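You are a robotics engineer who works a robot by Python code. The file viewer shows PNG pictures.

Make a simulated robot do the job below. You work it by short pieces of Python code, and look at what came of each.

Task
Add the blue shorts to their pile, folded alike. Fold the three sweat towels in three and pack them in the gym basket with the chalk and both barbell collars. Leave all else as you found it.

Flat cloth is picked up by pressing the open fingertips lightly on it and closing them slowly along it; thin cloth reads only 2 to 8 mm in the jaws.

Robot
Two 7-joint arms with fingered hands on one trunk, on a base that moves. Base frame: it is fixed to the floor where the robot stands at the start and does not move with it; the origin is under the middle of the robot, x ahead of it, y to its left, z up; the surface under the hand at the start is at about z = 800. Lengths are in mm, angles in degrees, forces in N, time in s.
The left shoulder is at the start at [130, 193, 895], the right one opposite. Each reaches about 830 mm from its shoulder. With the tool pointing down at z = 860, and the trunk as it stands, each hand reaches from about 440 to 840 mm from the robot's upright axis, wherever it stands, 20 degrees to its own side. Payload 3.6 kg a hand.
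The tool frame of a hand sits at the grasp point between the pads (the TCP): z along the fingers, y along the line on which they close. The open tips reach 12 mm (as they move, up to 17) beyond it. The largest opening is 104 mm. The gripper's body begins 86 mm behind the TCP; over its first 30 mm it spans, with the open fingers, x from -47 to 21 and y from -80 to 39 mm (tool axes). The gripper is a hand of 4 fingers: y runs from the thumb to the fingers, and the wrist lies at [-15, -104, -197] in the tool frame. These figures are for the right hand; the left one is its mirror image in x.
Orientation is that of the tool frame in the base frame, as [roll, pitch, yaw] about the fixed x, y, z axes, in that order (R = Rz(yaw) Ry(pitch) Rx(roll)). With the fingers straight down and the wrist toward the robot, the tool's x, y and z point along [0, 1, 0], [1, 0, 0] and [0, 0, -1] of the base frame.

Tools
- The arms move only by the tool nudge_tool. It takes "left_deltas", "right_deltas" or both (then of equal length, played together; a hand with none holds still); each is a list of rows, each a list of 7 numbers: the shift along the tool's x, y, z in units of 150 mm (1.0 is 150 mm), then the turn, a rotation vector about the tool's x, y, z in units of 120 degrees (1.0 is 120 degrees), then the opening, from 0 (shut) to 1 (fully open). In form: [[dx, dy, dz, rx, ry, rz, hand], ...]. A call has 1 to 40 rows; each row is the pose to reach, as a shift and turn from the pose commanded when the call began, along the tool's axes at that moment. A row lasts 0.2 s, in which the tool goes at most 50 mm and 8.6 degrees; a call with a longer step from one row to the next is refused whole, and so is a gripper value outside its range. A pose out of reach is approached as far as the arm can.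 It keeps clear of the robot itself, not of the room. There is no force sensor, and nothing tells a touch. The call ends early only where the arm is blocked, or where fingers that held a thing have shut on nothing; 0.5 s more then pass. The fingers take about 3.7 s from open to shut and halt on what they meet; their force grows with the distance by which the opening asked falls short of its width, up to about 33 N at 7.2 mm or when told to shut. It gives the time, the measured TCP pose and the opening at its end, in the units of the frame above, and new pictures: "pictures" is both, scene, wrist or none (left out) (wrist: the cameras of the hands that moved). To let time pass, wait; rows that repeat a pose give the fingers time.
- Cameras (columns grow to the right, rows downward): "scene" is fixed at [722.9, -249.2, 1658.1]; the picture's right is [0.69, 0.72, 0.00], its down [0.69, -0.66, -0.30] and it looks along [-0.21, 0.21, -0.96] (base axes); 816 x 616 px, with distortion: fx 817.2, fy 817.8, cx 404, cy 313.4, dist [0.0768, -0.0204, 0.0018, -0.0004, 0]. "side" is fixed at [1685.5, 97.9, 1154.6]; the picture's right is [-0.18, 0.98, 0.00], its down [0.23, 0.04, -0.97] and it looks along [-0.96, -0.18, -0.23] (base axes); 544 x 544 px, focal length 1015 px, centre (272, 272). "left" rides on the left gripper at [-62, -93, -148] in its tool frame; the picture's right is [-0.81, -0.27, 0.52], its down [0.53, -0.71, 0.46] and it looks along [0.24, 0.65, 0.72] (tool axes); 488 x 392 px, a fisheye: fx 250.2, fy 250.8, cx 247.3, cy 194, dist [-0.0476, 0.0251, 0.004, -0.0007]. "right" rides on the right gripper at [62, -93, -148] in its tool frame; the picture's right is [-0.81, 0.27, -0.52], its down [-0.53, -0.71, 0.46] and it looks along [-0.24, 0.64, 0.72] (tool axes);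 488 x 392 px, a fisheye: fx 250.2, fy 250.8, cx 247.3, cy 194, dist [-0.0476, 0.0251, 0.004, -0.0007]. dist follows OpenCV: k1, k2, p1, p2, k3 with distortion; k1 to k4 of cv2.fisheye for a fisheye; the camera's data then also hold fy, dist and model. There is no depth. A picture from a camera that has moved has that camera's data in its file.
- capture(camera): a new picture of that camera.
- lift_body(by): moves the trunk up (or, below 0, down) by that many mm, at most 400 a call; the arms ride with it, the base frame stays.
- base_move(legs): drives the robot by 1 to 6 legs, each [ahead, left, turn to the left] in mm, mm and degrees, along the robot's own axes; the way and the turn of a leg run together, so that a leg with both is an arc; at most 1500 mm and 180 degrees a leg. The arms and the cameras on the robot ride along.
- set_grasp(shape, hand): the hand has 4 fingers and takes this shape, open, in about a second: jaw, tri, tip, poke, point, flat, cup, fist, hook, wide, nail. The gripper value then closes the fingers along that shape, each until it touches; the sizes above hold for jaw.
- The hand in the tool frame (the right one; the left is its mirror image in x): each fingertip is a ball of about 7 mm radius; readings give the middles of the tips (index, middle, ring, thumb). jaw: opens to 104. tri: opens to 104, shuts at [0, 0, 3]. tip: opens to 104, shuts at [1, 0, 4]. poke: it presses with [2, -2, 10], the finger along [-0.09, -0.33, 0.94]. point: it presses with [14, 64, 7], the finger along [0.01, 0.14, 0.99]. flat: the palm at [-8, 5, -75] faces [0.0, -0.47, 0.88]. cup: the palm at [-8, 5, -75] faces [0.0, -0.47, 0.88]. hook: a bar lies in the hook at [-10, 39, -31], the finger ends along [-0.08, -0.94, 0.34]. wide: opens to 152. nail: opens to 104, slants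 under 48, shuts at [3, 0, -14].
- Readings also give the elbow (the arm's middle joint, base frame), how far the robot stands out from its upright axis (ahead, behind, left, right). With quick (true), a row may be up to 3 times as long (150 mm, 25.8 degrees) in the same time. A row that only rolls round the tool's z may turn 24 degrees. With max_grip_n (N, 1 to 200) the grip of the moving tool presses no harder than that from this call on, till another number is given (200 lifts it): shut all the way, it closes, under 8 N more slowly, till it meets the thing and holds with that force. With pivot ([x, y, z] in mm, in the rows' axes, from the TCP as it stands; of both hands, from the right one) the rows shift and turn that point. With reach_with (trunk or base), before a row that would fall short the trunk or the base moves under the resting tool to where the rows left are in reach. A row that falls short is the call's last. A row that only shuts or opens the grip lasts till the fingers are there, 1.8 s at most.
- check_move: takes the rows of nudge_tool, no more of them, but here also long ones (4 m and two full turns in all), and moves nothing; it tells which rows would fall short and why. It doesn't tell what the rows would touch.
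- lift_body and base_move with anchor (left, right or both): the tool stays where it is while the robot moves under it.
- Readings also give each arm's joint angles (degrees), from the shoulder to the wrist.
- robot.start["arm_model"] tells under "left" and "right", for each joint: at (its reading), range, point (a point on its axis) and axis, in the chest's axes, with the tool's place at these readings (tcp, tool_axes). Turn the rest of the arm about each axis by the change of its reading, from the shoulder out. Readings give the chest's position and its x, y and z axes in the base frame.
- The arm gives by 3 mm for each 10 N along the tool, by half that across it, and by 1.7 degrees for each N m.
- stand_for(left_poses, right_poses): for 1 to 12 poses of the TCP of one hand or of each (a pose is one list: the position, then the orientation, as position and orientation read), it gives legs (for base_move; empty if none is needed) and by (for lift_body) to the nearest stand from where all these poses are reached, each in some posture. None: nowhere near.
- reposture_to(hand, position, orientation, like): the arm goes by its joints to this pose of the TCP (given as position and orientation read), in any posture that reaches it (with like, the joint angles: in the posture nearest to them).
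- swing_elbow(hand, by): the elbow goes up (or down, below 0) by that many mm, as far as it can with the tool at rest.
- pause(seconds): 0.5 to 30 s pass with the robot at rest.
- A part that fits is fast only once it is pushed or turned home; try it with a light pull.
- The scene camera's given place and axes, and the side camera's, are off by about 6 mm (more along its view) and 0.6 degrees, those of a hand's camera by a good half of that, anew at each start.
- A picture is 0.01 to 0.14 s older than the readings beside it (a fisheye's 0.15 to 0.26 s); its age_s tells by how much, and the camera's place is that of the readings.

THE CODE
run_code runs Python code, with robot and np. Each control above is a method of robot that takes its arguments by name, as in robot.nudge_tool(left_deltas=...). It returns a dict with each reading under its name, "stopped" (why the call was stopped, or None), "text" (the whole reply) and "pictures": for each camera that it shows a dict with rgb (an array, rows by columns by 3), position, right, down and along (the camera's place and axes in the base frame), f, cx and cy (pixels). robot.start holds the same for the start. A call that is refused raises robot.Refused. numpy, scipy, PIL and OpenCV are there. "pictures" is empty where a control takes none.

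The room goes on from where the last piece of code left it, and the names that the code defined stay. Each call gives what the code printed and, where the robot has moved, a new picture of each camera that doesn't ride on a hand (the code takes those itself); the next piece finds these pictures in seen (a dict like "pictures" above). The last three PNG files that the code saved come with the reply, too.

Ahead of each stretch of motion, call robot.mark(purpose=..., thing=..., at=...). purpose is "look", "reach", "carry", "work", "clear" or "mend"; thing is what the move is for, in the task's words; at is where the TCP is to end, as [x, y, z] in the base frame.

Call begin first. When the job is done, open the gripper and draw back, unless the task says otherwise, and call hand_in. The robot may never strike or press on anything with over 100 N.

Request:
begin()

```text
The code runs in /workdir/runs/start0.
t: 0.0
left_position: [472.7, 137.5, 961.0]
left_orientation: [-180.0, 0.0, 90.0]
left_finger_gap: 103.7
left_shape: jaw
left_fingertips: [[-6.1, 58.0, 3.4], [10.7, 59.2, 3.9], [28.6, 60.4, 0.3], [-0.5, -58.8, 1.7]]
left_joint angles: [161.5, 46.7, -66.1, 118.6, 92.9, -108.2, 71.0]
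left_elbow: [330.0, 401.0, 1015.0]
right_position: [401.2, -258.9, 1002.4]
right_orientation: [179.9, -0.1, 90.2]
right_finger_gap: 103.7
right_shape: jaw
right_fingertips: [[6.3, 58.2, 2.7], [-11.2, 58.5, 3.8], [-28.4, 59.0, 0.1], [-0.5, -59.3, 1.7]]
right_joint angles: [169.6, 66.8, -60.1, 118.7, 104.7, -115.2, 55.1]
right_elbow: [239.0, -469.0, 993.0]
trunk travel left (down, up): [-131.0, 405.0]
robot x, y, heading: [-2.7, -1.7, 0.0]
stands out: [550.0, 300.0, 470.0, 540.0]
chest position: [115.2, 0.0, 908.9]
chest axes: [[0.7263, 0.0, -0.6874], [0.0, 1.0, 0.0], [0.6874, 0.0, 0.7263]]
at 0 s; pictures: scene, side
```

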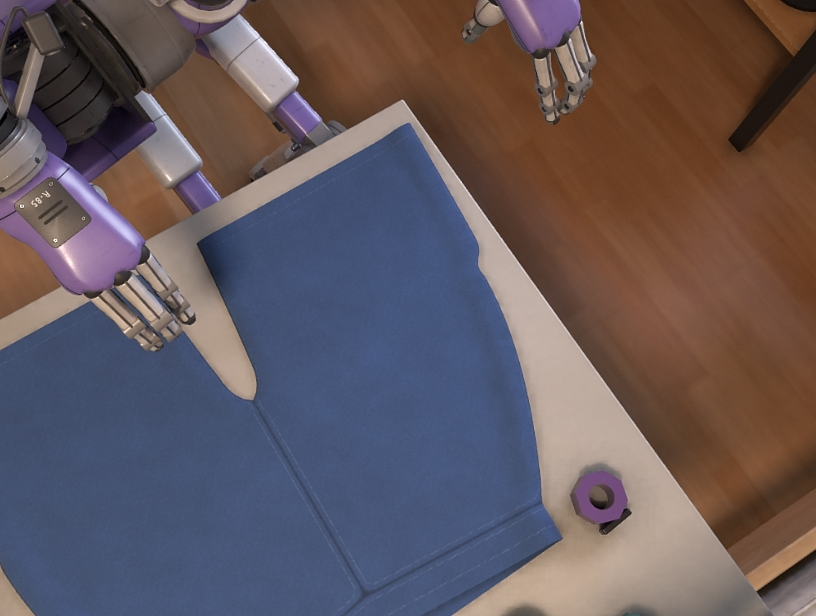

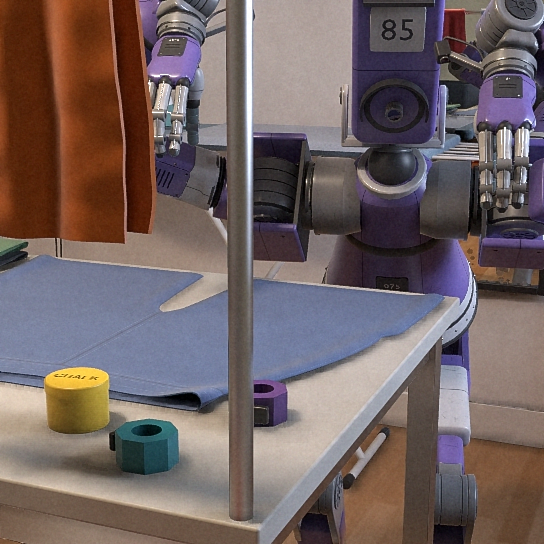

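```python
from PIL import Image
import cv2, json
print(robot.start.keys())
print(robot.start['arm_model'])
P={}
for c in ['scene','side','left','right']:
    r=robot.capture(camera=c)
    p=r['pictures'][c]; P[c]=p
    print(c,{k:v for k,v in p.items() if k!='rgb'})
    if c in('left','right'): Image.fromarray(p['rgb']).resize((976,784),Image.LANCZOS).save(f'{c}.png')
print(r['text'])
```

```text
dict_keys(['stopped', 'text', 't', 'left_position', 'left_orientation', 'left_finger_gap', 'left_shape', 'left_fingertips', 'left_joint angles', 'left_elbow', 'right_position', 'right_orientation', 'right_finger_gap', 'right_shape', 'right_fingertips', 'right_joint angles', 'right_elbow', 'trunk travel left (down, up)', 'robot x, y, heading', 'stands out', 'chest position', 'chest axes', 'pictures', 'arm_model'])
{'left': {'at': [161.49, 46.68, -66.1, 118.56, 92.86, -108.17, 71.03], 'range': [[-66.0, 170.0], [-23.0, 147.0], [-147.0, 147.0], [2.0, 144.0], [-164.0, 164.0], [-115.0, 115.0], [-172.0, 172.0]], 'point': [[20.0, 124.6, 0.0], [20.0, 192.6, 0.0], [40.4, 260.7, 60.9], [82.9, 401.3, 225.1], [62.5, 328.4, 285.2], [12.3, 152.4, 354.9], [66.6, 152.4, 345.8]], 'axis': [[0.0, -1.0, 0.0], [-0.9483, 0.0, 0.3174], [-0.2178, -0.7276, -0.6506], [0.9605, -0.2779, -0.0107], [0.2561, 0.8987, -0.356], [-0.1565, -0.3249, -0.9327], [-0.9862, -0.0004, 0.1656]], 'slides': [False, False, False, False, False, False, False], 'tcp': [223.8, 137.5, 283.6], 'tool_axes': [[-0.0004, 1.0, 0.0003], [0.7258, 0.0001, 0.688], [0.688, 0.0005, -0.7258]]}, 'right': {'at': [169.56, 66.81, -60.13, 118.72, 104.68, -115.16, 55.1], 'range': [[-66.0, 170.0], [-23.0, 147.0], [-147.0, 147.0], [2.0, 144.0], [-164.0, 164.0], [-115.0, 115.0], [-172.0, 172.0]], 'point': [[20.0, -124.6, 0.0], [20.0, -192.6, 0.0], [26.7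, -278.7, 36.2], [32.2, -469.5, 146.3], [-1.9, -419.9, 222.0], [-67.9, -274.7, 335.6], [-13.7, -274.5, 326.6]], 'axis': [[0.0, -1.0, 0.0], [0.9834, 0.0, -0.1812], [0.0714, -0.9192, 0.3872], [-0.9357, -0.1961, -0.2931], [-0.3372, 0.7412, 0.5805], [0.1371, -0.5713, 0.8092], [0.9864, 0.0039, -0.1644]], 'slides': [False, False, False, False, False, False, False], 'tcp': [143.6, -258.9, 264.6], 'tool_axes': [[-0.004, 1.0, -0.0003], [0.7249, 0.0031, 0.6888], [0.6888, 0.0025, -0.7249]]}}
scene {'position': array([ 722.9, -249.2, 1658.1]), 'right': array([0.6948, 0.7192, 0.    ]), 'down': array([ 0.687 , -0.6637, -0.2958]), 'along': array([-0.2127,  0.2055, -0.9552]), 'f': 817.2, 'cx': 404.0, 'cy': 313.4, 'fy': 817.8, 'dist': array([ 0.0768, -0.0204,  0.0018, -0.0004,  0.    ]), 'model': 'radial', 'age_s': 0.062}
side {'position': array([1685.5,   97.9, 1154.6]), 'right': array([-0.1825,  0.9832,  0.    ]), 'down': array([ 0.227 ,  0.0421, -0.973 ]), 'along': array([-0.9566, -0.1776, -0.2309]), 'f': 1015.1, 'cx': 272.0, 'cy': 272.0, 'age_s': 0.113}
left {'position': array([ 379.8,   76.1, 1108.7]), 'right': array([-0.2735, -0.8101, -0.5184]), 'down': array([-0.7126,  0.5327, -0.4564]), 'along': array([ 0.6459,  0.2446, -0.7231]), 'f': 250.2, 'cx': 247.3, 'cy': 194.0, 'fy': 250.8, 'dist': array([-0.0476,  0.0251,  0.004 , -0.0007]), 'model': 'fisheye', 'age_s': 0.25}
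right {'position': array([ 309. , -197.1, 1150.3]), 'right': array([ 0.2763, -0.811 ,  0.5158]), 'down': array([-0.7098, -0.534 , -0.4593]), 'along': array([ 0.6479, -0.2391, -0.7232]), 'f': 250.2, 'cx': 247.3, 'cy': 194.0, 'fy': 250.8, 'dist': array([-0.0476,  0.0251,  0.004 , -0.0007]), 'model': 'fisheye', 'age_s': 0.168}
taken
at 0 s; pictures: left.png, right.png
```

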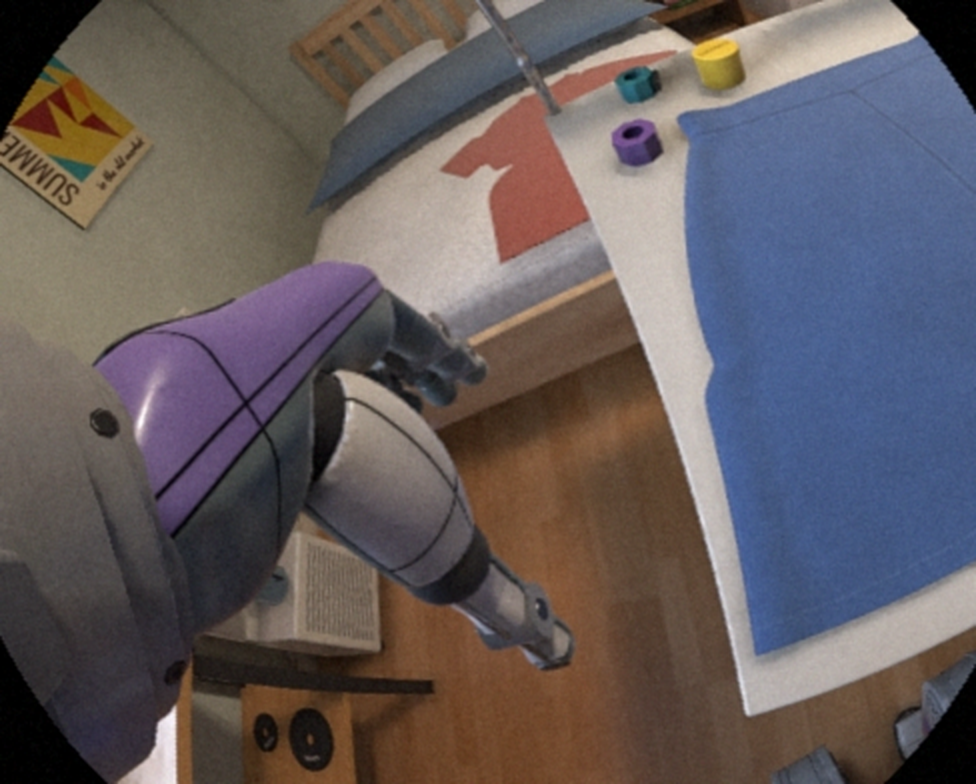

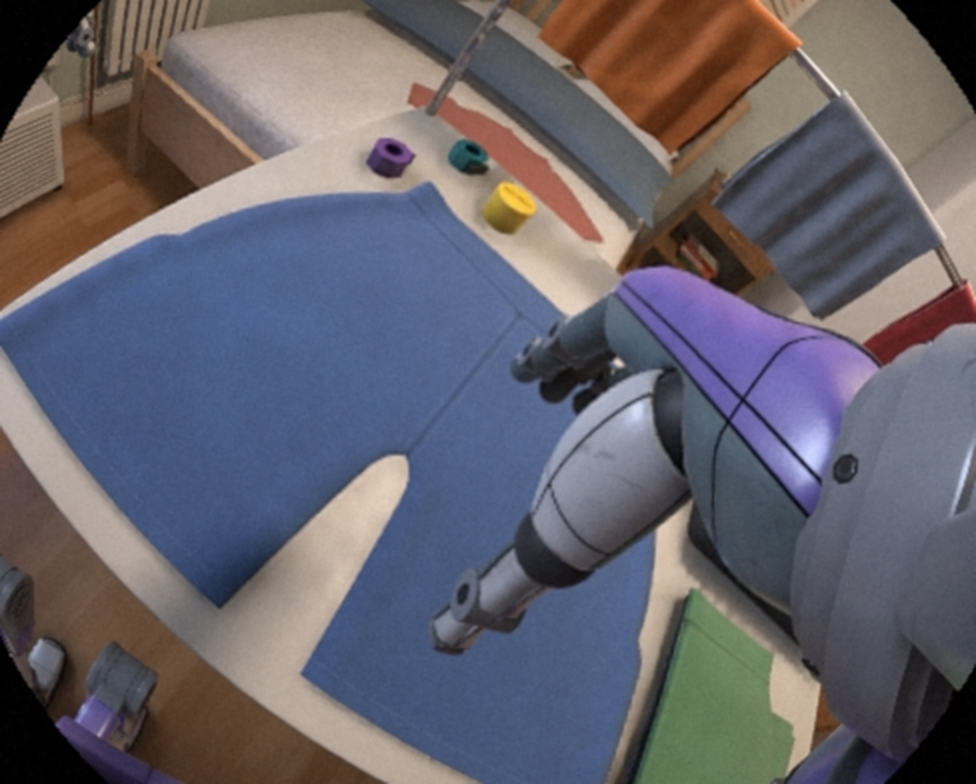

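```python
def Rm(p): return np.array([p['right'],p['down'],p['along']],float)
def KD(p):
    K=np.array([[p['f'],0,p['cx']],[0,p.get('fy',p['f']),p['cy']],[0,0,1.]])
    return K,np.array(p.get('dist',np.zeros(5)),float)
def proj(p,X):
    X=np.asarray(X,float).reshape(-1,3); c=(X-p['position'])@Rm(p).T
    K,D=KD(p)
    if p.get('model')=='fisheye':
        r=np.hypot(c[:,0],c[:,1]); th=np.arctan2(r,c[:,2])
        td=th*(1+D[0]*th**2+D[1]*th**4+D[2]*th**6+D[3]*th**8)
        s=td/np.maximum(r,1e-9); x=c[:,0]*s;y=c[:,1]*s
        bad=th>1.35
    else:
        x0=c[:,0]/c[:,2];y0=c[:,1]/c[:,2];r2=x0*x0+y0*y0
        f=1+D[0]*r2+D[1]*r2**2+D[4]*r2**3
        x=x0*f+2*D[2]*x0*y0+D[3]*(r2+2*x0*x0); y=y0*f+D[2]*(r2+2*y0*y0)+2*D[3]*x0*y0
        bad=(c[:,2]<=0)|(r2>1)
    uv=np.stack([K[0,0]*x+K[0,2],K[1,1]*y+K[1,2]],1); uv[bad]=-1000
    return uv
def ray(p,uv):
    K,D=KD(p); uv=np.array(uv,float).reshape(-1,1,2)
    if p.get('model')=='fisheye':
        x=(uv[:,0,0]-K[0,2])/K[0,0]; y=(uv[:,0,1]-K[1,2])/K[1,1]; td=np.hypot(x,y); th=td.copy()
        for i in range(30):
            th=th-(th*(1+D[0]*th**2+D[1]*th**4+D[2]*th**6+D[3]*th**8)-td)/(1+3*D[0]*th**2+5*D[1]*th**4+7*D[2]*th**6+9*D[3]*th**8)
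        s=np.sin(th)/np.maximum(td,1e-9); d=np.stack([x*s,y*s,np.cos(th)],1)
    else:
        n=cv2.undistortPoints(uv,K,D).reshape(-1,2); d=np.c_[n,np.ones(len(n))]
    d=d@Rm(p); return d/np.linalg.norm(d,axis=1)[:,None]
def bp(p,uv,z=800):
    d=ray(p,uv); t=(z-p['position'][2])/d[:,2]
    return (p['position']+d*t[:,None]).round(1)
def tri(obs):
    A=np.zeros((3,3));b=np.zeros(3);L=[]
    for p,uv in obs:
        d=ray(p,uv)[0];M=np.eye(3)-np.outer(d,d);A+=M;b+=M@p['position'];L.append((M,p['position']))
    X=np.linalg.solve(A,b); return X.round(1),[round(float(np.linalg.norm(M@(X-o))),1) for M,o in L]
def topmap(p,x0,x1,y0,y1,z=800,s=1.0,grid=100,name=None):
    # picture: up = +x, left = +y
    xs=x1-np.arange(int((x1-x0)*s))/s; ys=y1-np.arange(int((y1-y0)*s))/s
    X,Y=np.meshgrid(xs,ys,indexing='ij')
    uv=proj(p,np.stack([X.ravel(),Y.ravel(),np.full(X.size,z)],1)).astype(np.float32)
    im=cv2.remap(p['rgb'],uv[:,0].reshape(X.shape),uv[:,1].reshape(X.shape),cv2.INTER_CUBIC)
    if grid:
        ov=im.copy()
        for x in range(int(np.ceil(x0/grid))*grid,int(x1)+1,grid):
            r=int((x1-x)*s); cv2.line(ov,(0,r),(im.shape[1],r),(255,255,0),1)
        for y in range(int(np.ceil(y0/grid))*grid,int(y1)+1,grid):
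            c=int((y1-y)*s); cv2.line(ov,(c,0),(c,im.shape[0]),(255,255,0),1)
        im=cv2.addWeighted(im,.7,ov,.3,0)
        for x in range(int(np.ceil(x0/grid))*grid,int(x1)+1,grid):
            cv2.putText(im,str(x),(2,int((x1-x)*s)-2),0,.4,(255,255,0),1)
        for y in range(int(np.ceil(y0/grid))*grid,int(y1)+1,grid):
            cv2.putText(im,str(y),(int((y1-y)*s)+2,12),0,.4,(255,255,0),1)
    if name: Image.fromarray(im).save(name)
    return im
def crop(p,u0,v0,u1,v1,k,name,gamma=1):
    a=p['rgb'][v0:v1,u0:u1]
    if gamma!=1: a=(255*(a/255.)**gamma).astype(np.uint8)
    Image.fromarray(a).resize((int((u1-u0)*k),int((v1-v0)*k)),Image.BICUBIC).save(name)
P0=dict(P)
topmap(P['scene'],100,1200,-800,300,s=.9,name='a.png')
topmap(P['right'],0,1300,-1300,300,s=.75,name='b.png')
crop(P['side'],0,0,544,544,2,'c.png')
```

```text
at 0 s; pictures: a.png, b.png, c.png
```

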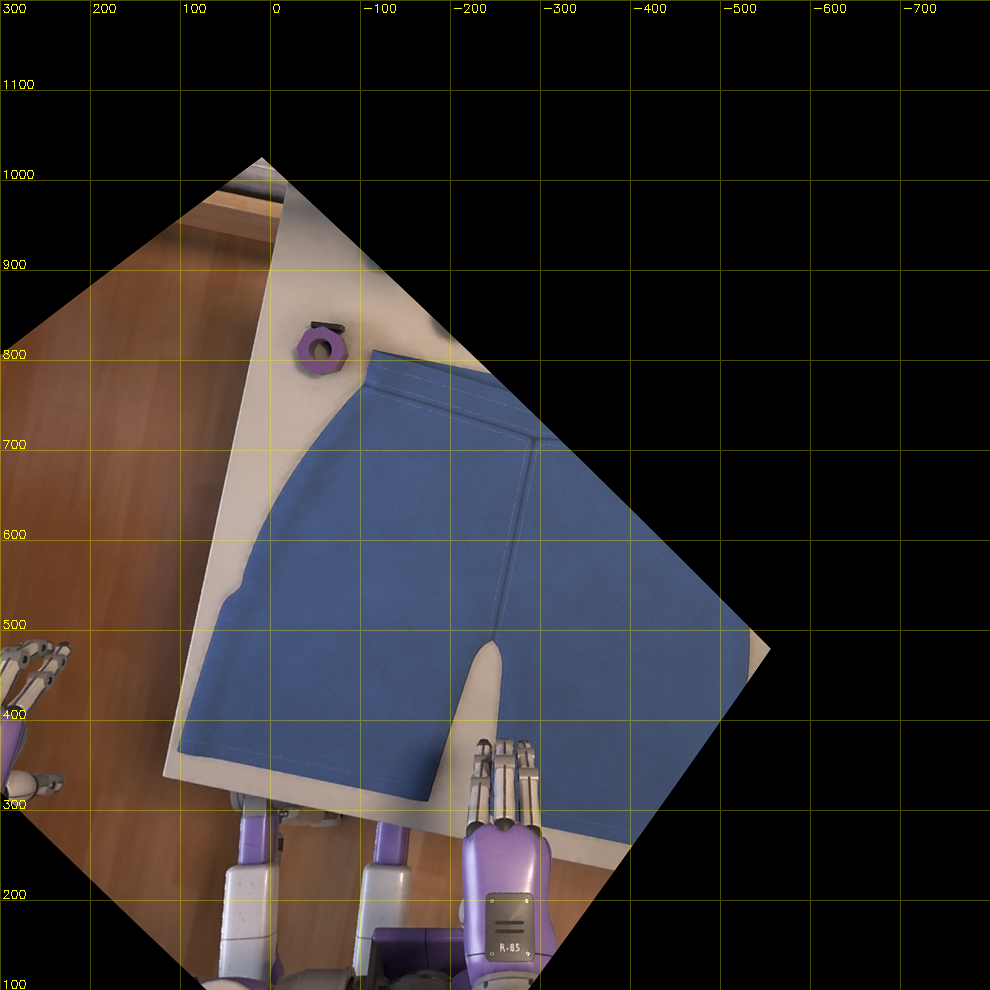

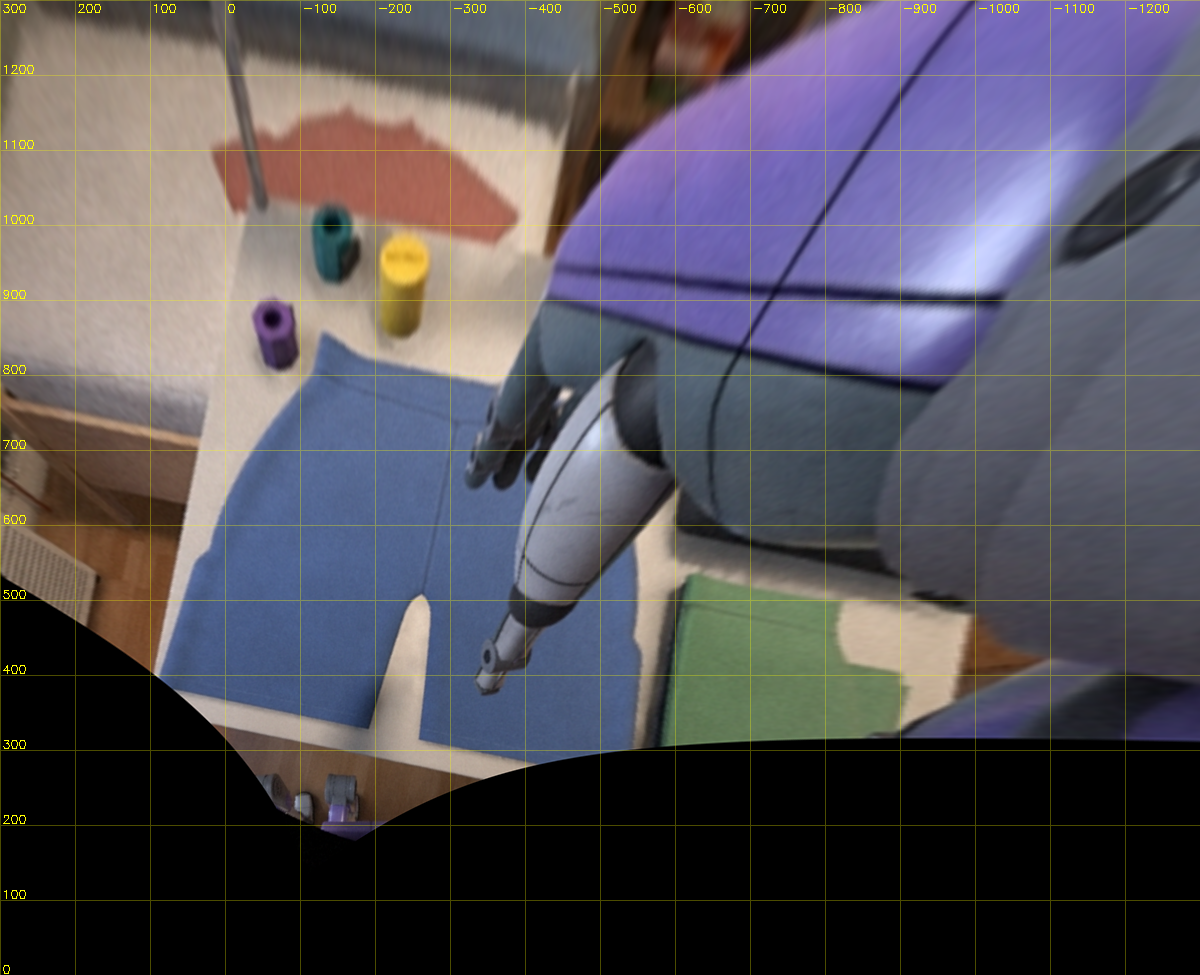

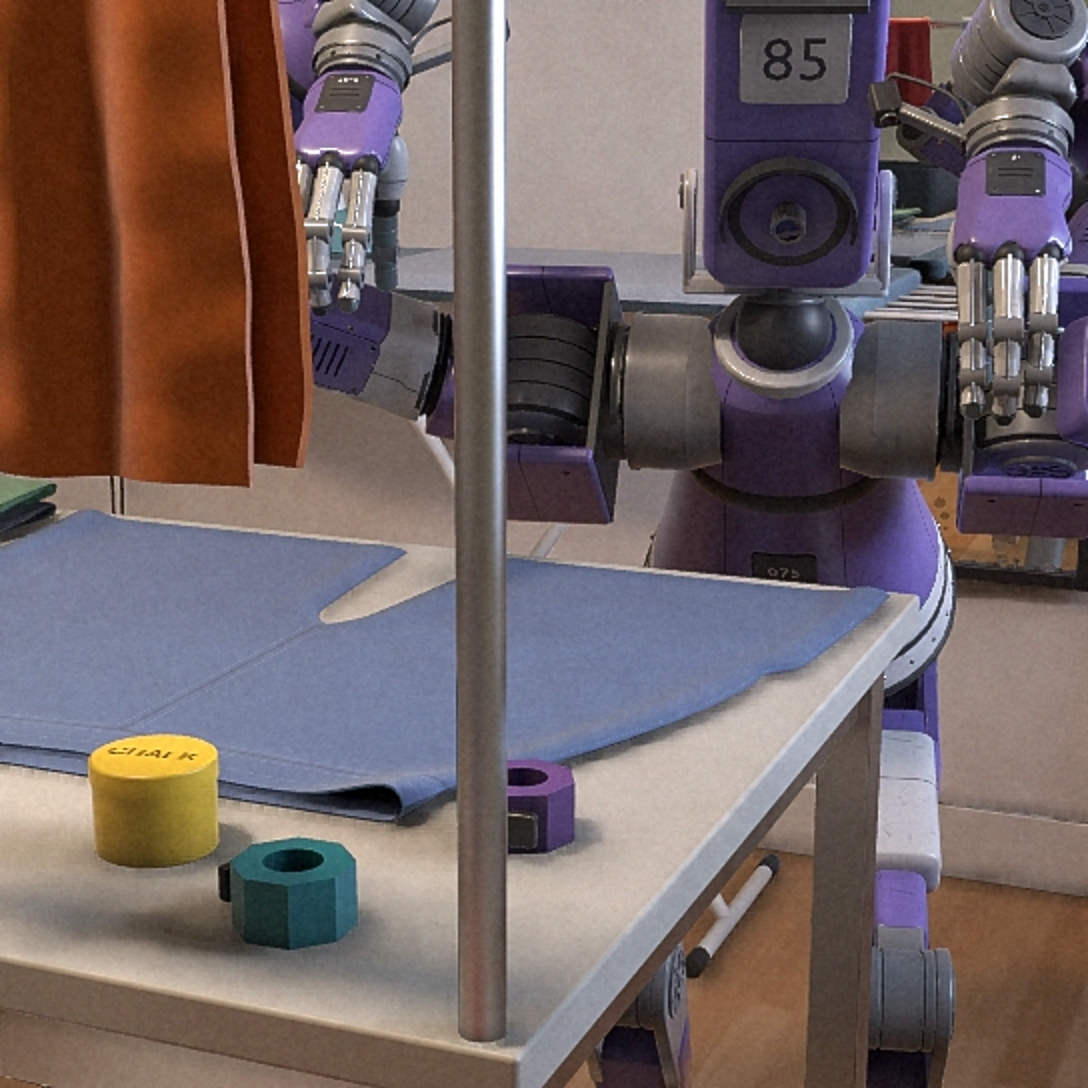

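```python
def cap(c,n=4):
    ps=[robot.capture(camera=c)['pictures'][c] for i in range(n)]
    p=dict(ps[-1]); p['rgb']=np.mean([q['rgb'] for q in ps],0).round().astype(np.uint8); return p
def tiles(items,name,half=20,k=7,cols=4,gamma=1):
    T=[]
    for it in items:
        p,(u,v)=it[:2]; u=int(round(u));v=int(round(v))
        pad=cv2.copyMakeBorder(p['rgb'],half+60,half+60,half+60,half+60,cv2.BORDER_CONSTANT)
        a=pad[v+60:v+60+2*half+1,u+60:u+60+2*half+1]
        if gamma!=1: a=(255*(a/255.)**gamma).astype(np.uint8)
        a=cv2.resize(a,None,fx=k,fy=k,interpolation=cv2.INTER_CUBIC)
        c=half*k+k//2
        for d in range(-half,half+1,5):
            L=8 if d%10==0 else 4
            cv2.line(a,(c+d*k,0),(c+d*k,L),(255,255,0),1);cv2.line(a,(0,c+d*k),(L,c+d*k),(255,255,0),1)
        cv2.drawMarker(a,(c,c),(255,0,0),cv2.MARKER_CROSS,9,1)
        cv2.putText(a,f'{u},{v} '+(it[2] if len(it)>2 else ''),(10,a.shape[0]-6),0,.45,(255,255,0),1)
        T.append(a)
    while len(T)%cols: T.append(np.zeros_like(T[0]))
    Image.fromarray(np.vstack([np.hstack(T[i:i+cols]) for i in range(0,len(T),cols)])).save(name)
P0={c:cap(c,6) for c in ['scene','side','left','right']}
S,D_,L_,R_=P0['scene'],P0['side'],P0['left'],P0['right']
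tiles([(S,(403,100),'tc'),(D_,(459,298),'tc'),(L_,(374,357),'tc'),(S,(411,123),'hemL'),(D_,(444,297),'hemL'),(L_,(378,327),'hemL'),
(S,(197,243),'hemLi'),(R_,(110,303),'hemLi'),(S,(252,400),'cr'),(D_,(161,310),'cr'),(R_,(202,228),'cr'),(R_,(151,336),'hemRi'),(D_,(203,275),'hemRi'),(S,(562,539),'w'),(L_,(339,58),'w'),(R_,(215,91),'w')],'a.png')
tiles([(S,(601,496),'pur'),(D_,(263,387),'pur'),(L_,(316,66),'pur'),(R_,(196,75),'pur'),(D_,(147,430),'teal'),(L_,(317,38),'teal'),(R_,(234,74),'teal'),(D_,(77,375),'ch'),(L_,(358,25),'ch'),(R_,(257,97),'ch'),(D_,(241,517),'post'),(L_,(277,55),'post'),(R_,(216,56),'post'),(S,(363,594),'seam'),(L_,(426,45),'seam'),(R_,(260,158),'seam')],'b.png')
from scipy.spatial.transform import Rotation as Rot
def Rrpy(o): return Rot.from_euler('xyz',o,degrees=True).as_matrix()
def tipsW(r,h): return np.array(r[h+'_position'])+np.array(r[h+'_fingertips'])@Rrpy(r[h+'_orientation']).T
it=[]
for p in (S,D_):
    for h in('left','right'):
        for i,uv in enumerate(proj(p,tipsW(robot.start,h))): it.append((p,uv,h+str(i)))
tiles(it,'c.png')
print(proj(S,tipsW(robot.start,'left')),proj(S,tipsW(robot.start,'right')),proj(D_,tipsW(robot.start,'left')),proj(D_,tipsW(robot.start,'right')))
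```

```text
[[550.07592793 128.45981597]
 [562.91412003 118.62090019]
 [577.31257318 105.84281192]
 [467.82644113  48.14352618]] [[181.24817944 332.50932107]
 [165.29903856 347.35053417]
 [147.85340421 360.86149895]
 [ 85.69735856 243.01789311]] [[488.18921698 210.7434964 ]
 [503.46116074 211.83304252]
 [520.05666549 209.34453946]
 [490.87684046 193.53078201]] [[175.63773204 158.20341173]
 [162.10516491 158.82812214]
 [148.70778669 155.65820702]
 [194.05881886 147.1958812 ]]
at 0 s; pictures: a.png, b.png, c.png
```

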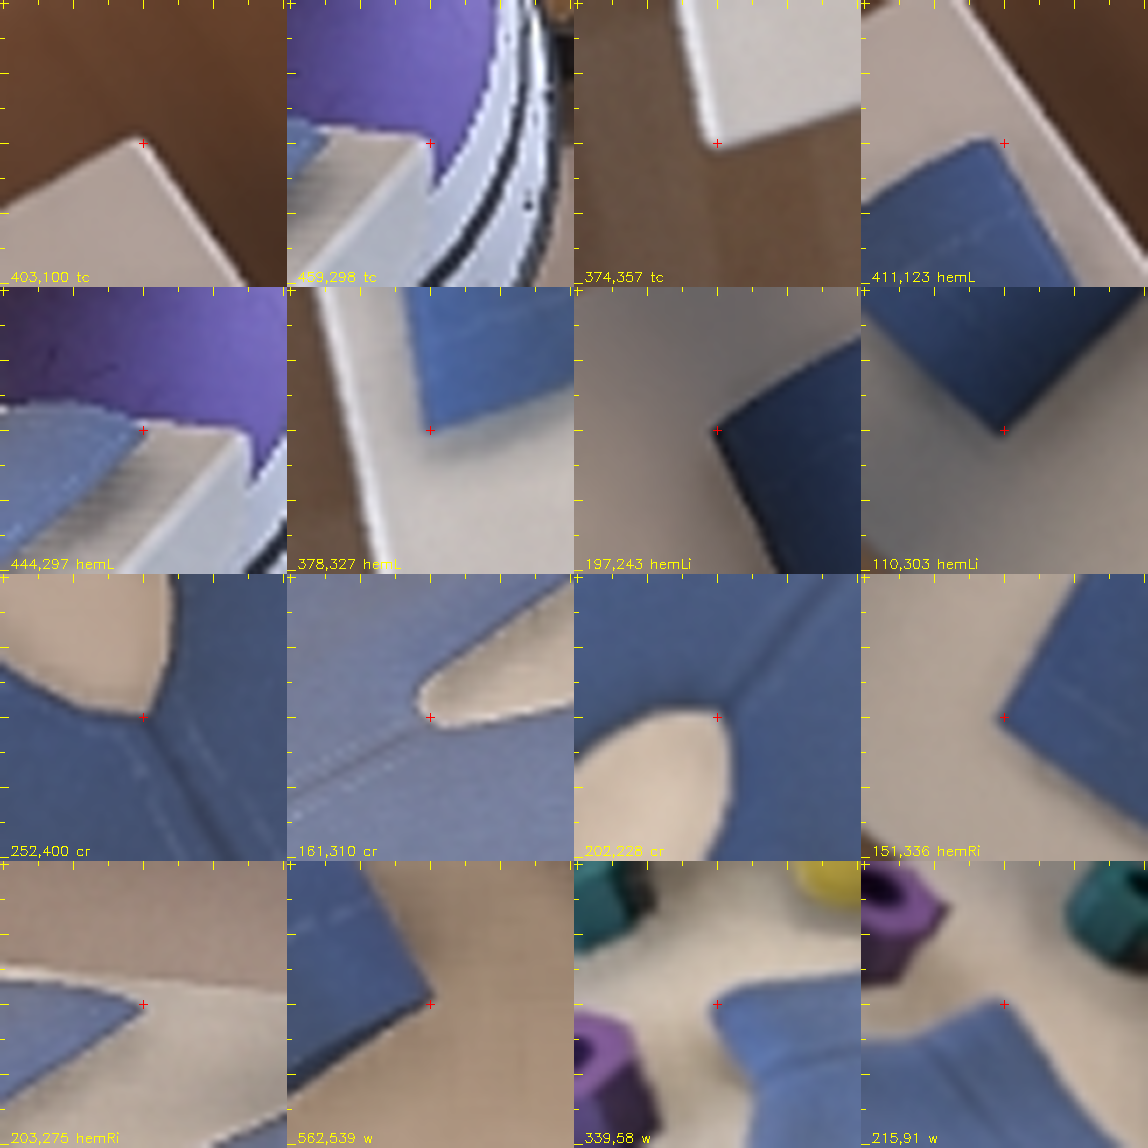

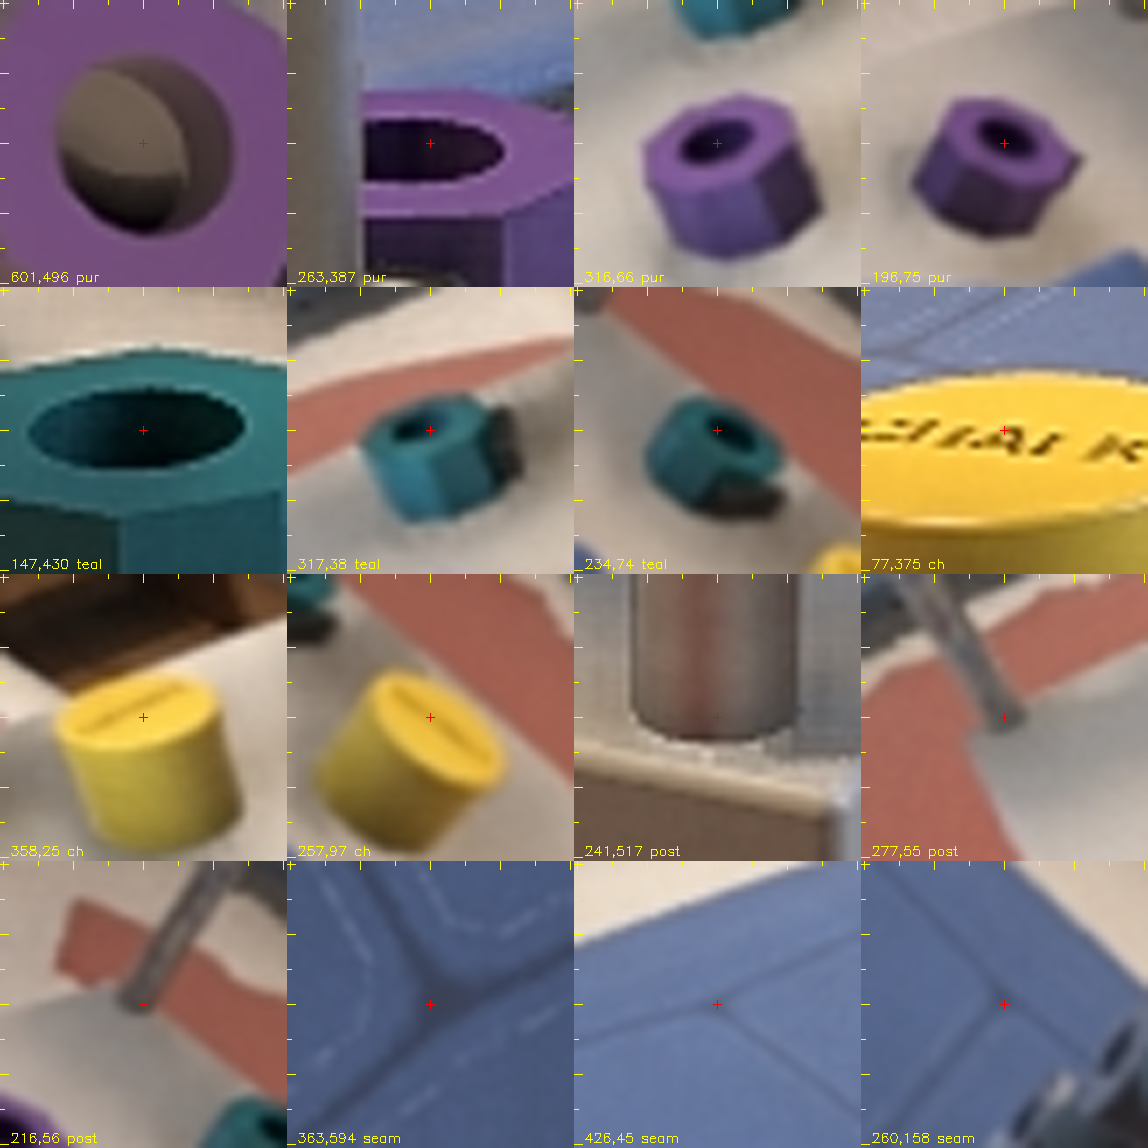

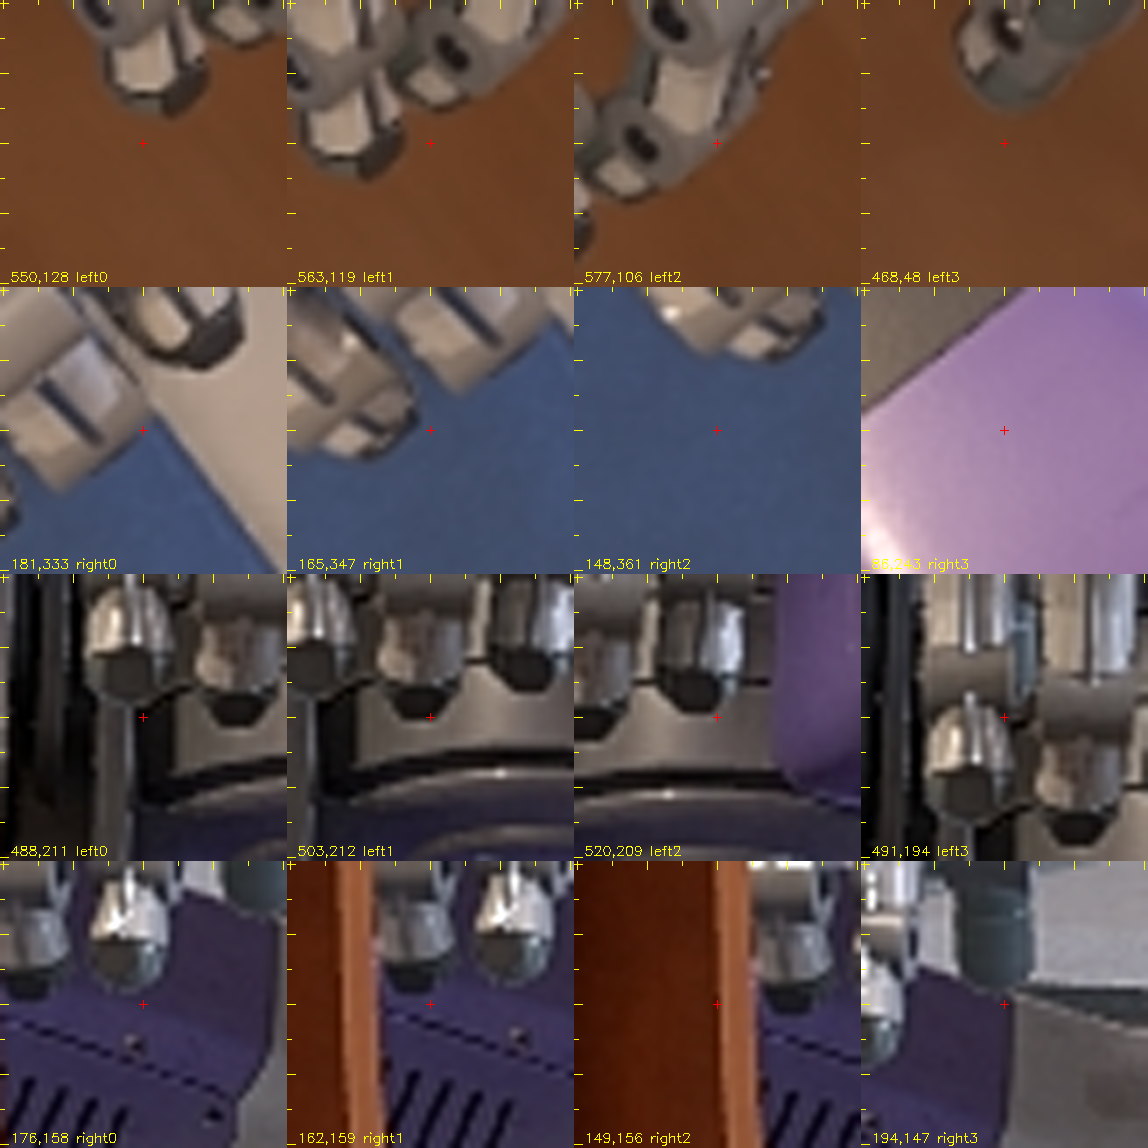

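```python
from scipy.optimize import least_squares
CAL={c:np.zeros(6) for c in ['scene','side','left','right']}
def corr(p,d):
    R=Rm(p); q=dict(p); q['position']=p['position']+d[:3]@R
    R2=Rot.from_rotvec(np.radians(d[3:])).as_matrix().T@R
    q['right'],q['down'],q['along']=R2; return q
S,D_,L_,R_=[(c,P0[c]) for c in ['scene','side','left','right']]
OB={'tc':[(S,(402,99.5)),(D_,(457,296.8)),(L_,(373.5,357.7))],
'hemL':[(S,(409.3,122.3)),(D_,(444.5,297)),(L_,(377.5,327.5))],
'hemLi':[(S,(196.3,243)),(R_,(110,303.7))],
'cr':[(S,(252.5,400)),(D_,(160.5,310.5)),(R_,(202.5,227.5))],
'hemRi':[(R_,(150.3,336.2)),(D_,(203.5,275.3))],
'pur':[(S,(601.3,496.3)),(D_,(260.5,388.2)),(L_,(316,65.6)),(R_,(196.5,74.3))],
'teal':[(D_,(146,429.8)),(L_,(316,37.4)),(R_,(235.2,74.2))],
'ch':[(D_,(76.5,377.7)),(L_,(357.3,24.3)),(R_,(258.2,98.7))],
'post':[(D_,(240.7,516.5)),(L_,(277,55)),(R_,(215,55.7))],
'seam':[(S,(364.5,594)),(L_,(426,45.2)),(R_,(260,157.5))]}
tl,tr=tipsW(robot.start,'left'),tipsW(robot.start,'right')
KN=[(S,(551.5,115.5),tl[0]),(S,(469.5,34.5),tl[3]),(S,(186,315.5),tr[0]),(D_,(486,203.5),tl[0]),(D_,(501.5,205),tl[1]),(D_,(174,150),tr[0]),(D_,(192.5,139),tr[3])]
ONT=['tc','post']
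def BA(OB,KN,ONT,show=True):
    names=list(OB); cs=list(CAL)
    X0=np.array([tri([(c[1],uv) for c,uv in OB[n]])[0] for n in names])
    def res(x):
        d={c:x[6*i:6*i+6] for i,c in enumerate(cs)}; X=x[25:].reshape(-1,3); r=[]
        for c in cs:
            s=np.array([4,4,7,.4,.4,.4]) if c in('scene','side') else np.array([2.2,2.2,3,.25,.25,.25])
            r+=list(d[c]/s)
        for n,Xi in zip(names,X):
            for (c,p),uv in OB[n]: r+=list((proj(corr(p,d[c]),Xi)[0]-uv)/(0.8 if c in('scene','side') else .5))
            if n in ONT: r.append((Xi[2]-x[24])/.7)
        for (c,p),uv,Xi in KN: r+=list((proj(corr(p,d[c]),Xi)[0]-uv)/1.5)
        return np.array(r)
    s=least_squares(res,np.r_[np.zeros(24),800,X0.ravel()],loss='soft_l1')
    for i,c in enumerate(cs): CAL[c]=s.x[6*i:6*i+6]; print(c,CAL[c].round(2))
    cov=np.linalg.inv(s.jac.T@s.jac)
    print('table z',s.x[24].round(1),'+-',np.sqrt(cov[24,24]).round(1),'rms',np.sqrt(np.mean(s.fun**2)).round(2))
    X=dict(zip(names,s.x[25:].reshape(-1,3).round(1)))
    if show:
        for n in names: print(n,X[n],[ (proj(corr(p,CAL[c]),X[n])[0]-uv).round(1).tolist() for (c,p),uv in OB[n]])
    return X
XX=BA(OB,KN,ONT)
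it=[]
for c in('left','right'):
    for i,uv in enumerate(proj(corr(P0[c],CAL[c]),tipsW(robot.start,c))): it.append((P0[c],uv,c+str(i))); print(c,i,uv)
tiles(it,'c.png')
```

```text
scene [-0.71  5.63 -8.94 -0.63 -0.03 -0.27]
side [-0.72  4.5   0.47 -0.22  0.15 -0.24]
left [ 3.44 -1.73  5.48  0.01  0.07 -0.13]
right [-2.58  1.21 -1.82 -0.17 -0.17 -0.04]
table z 800.6 +- 1.5 rms 0.56
tc [348.5 105.8 800.4] [[-0.1, -0.6], [0.7, -0.3], [0.2, -0.2]]
hemL [379.7  88.  807. ] [[0.0, 0.1], [-0.5, -0.0], [-0.1, 0.1]]
hemLi [ 324.8 -189.2  807.9] [[-0.0, -0.0], [-0.1, -0.0]]
cr [ 501.7 -259.9  803. ] [[0.2, 0.2], [1.3, 0.0], [0.3, 0.2]]
hemRi [ 311.4 -255.2  803.3] [[-0.3, -0.0], [-0.9, -0.1]]
pur [821.3 -71.5 827.8] [[0.2, -0.0], [-0.5, -0.1], [-0.0, 0.0], [-0.3, 0.1]]
teal [ 936.5 -144.1  827.7] [[0.4, 0.0], [-0.0, -0.0], [0.7, 0.2]]
ch [ 866.  -231.1  842.4] [[-0.0, 0.1], [0.1, -0.2], [-0.1, -0.1]]
post [1019.3  -47.3  800.8] [[-0.3, 0.1], [0.0, 0.2], [-0.2, -0.1]]
seam [ 725.4 -305.7  802.8] [[-0.1, 0.1], [-0.0, 0.1], [0.0, -0.1]]
left 0 [234.01116214 185.42039781]
left 1 [218.862942   195.06158356]
left 2 [200.89344063 202.82416216]
left 3 [271.49792863 320.27534074]
right 0 [260.84805591 182.73193789]
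right 1 [275.57590587 193.60272065]
right 2 [292.44614792 201.3255011 ]
right 3 [224.83881587 313.91896248]
at 0 s; pictures: c.png
```

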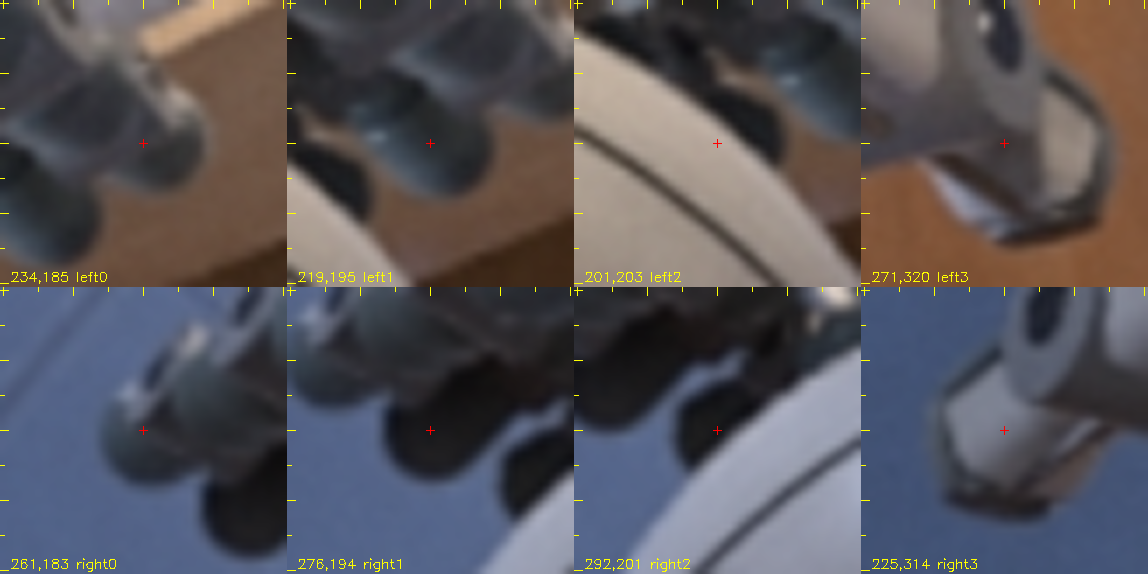

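```python
def C(c,p): return corr(p,CAL[c])
Sc=C('scene',P0['scene']); Rc=C('right',P0['right']); Lc=C('left',P0['left']); Dc=C('side',P0['side'])
ZT=800.5
e=bp(Sc,[(402,99.5),(0,317.5),(768,615)],ZT); print(e)
print(np.degrees(np.arctan2(*(e[2]-e[0])[[1,0]])),np.degrees(np.arctan2(*(e[1]-e[0])[[1,0]]))+90)
TH=-11.9; O=np.array([348.5,105.8,0]); RT=Rot.from_euler('z',TH,degrees=True).as_matrix()
def W(a): return np.asarray(a,float)@RT.T+O
def T(x): return ((np.asarray(x,float)-O)@RT).round(1)
def tmap(p,a0,a1,b0,b1,z=ZT,s=1.0,grid=100,name=None,gamma=1):
    q=dict(p); q['position']=(p['position']-O)@RT
    for k in('right','down','along'): q[k]=p[k]@RT
    if gamma!=1: q['rgb']=(255*(p['rgb']/255.)**gamma).astype(np.uint8)
    return topmap(q,a0,a1,b0,b1,z,s,grid,name)
for n in XX: print(n,T(XX[n]))
print('robot',T([0,0,0]))
tmap(Sc,-50,750,-750,50,z=803,s=1.3,name='a.png')
tmap(Rc,-50,750,-1150,50,z=825,s=1,name='b.png')
crop(P0['right'],300,230,440,392,6,'c.png')
```

```text
[[ 349.2  105.3  800.5]
 [ 243.6 -395.8  800.5]
 [1009.2  -32.   800.5]]
-11.751647796031204 -11.900182539289133
tc [  0.    0.  800.4]
hemL [ 34.2 -11.  807. ]
hemLi [  37.6 -293.5  807.9]
cr [ 225.3 -326.3  803. ]
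hemRi [  38.1 -360.9  803.3]
pur [499.2 -76.  827.8]
teal [ 626.9 -123.3  827.7]
ch [ 575.8 -222.9  842.4]
post [688.  -11.5 800.8]
seam [ 453.7 -324.9  802.8]
robot [-319.2 -175.4    0. ]
at 0 s; pictures: a.png, b.png, c.png
```

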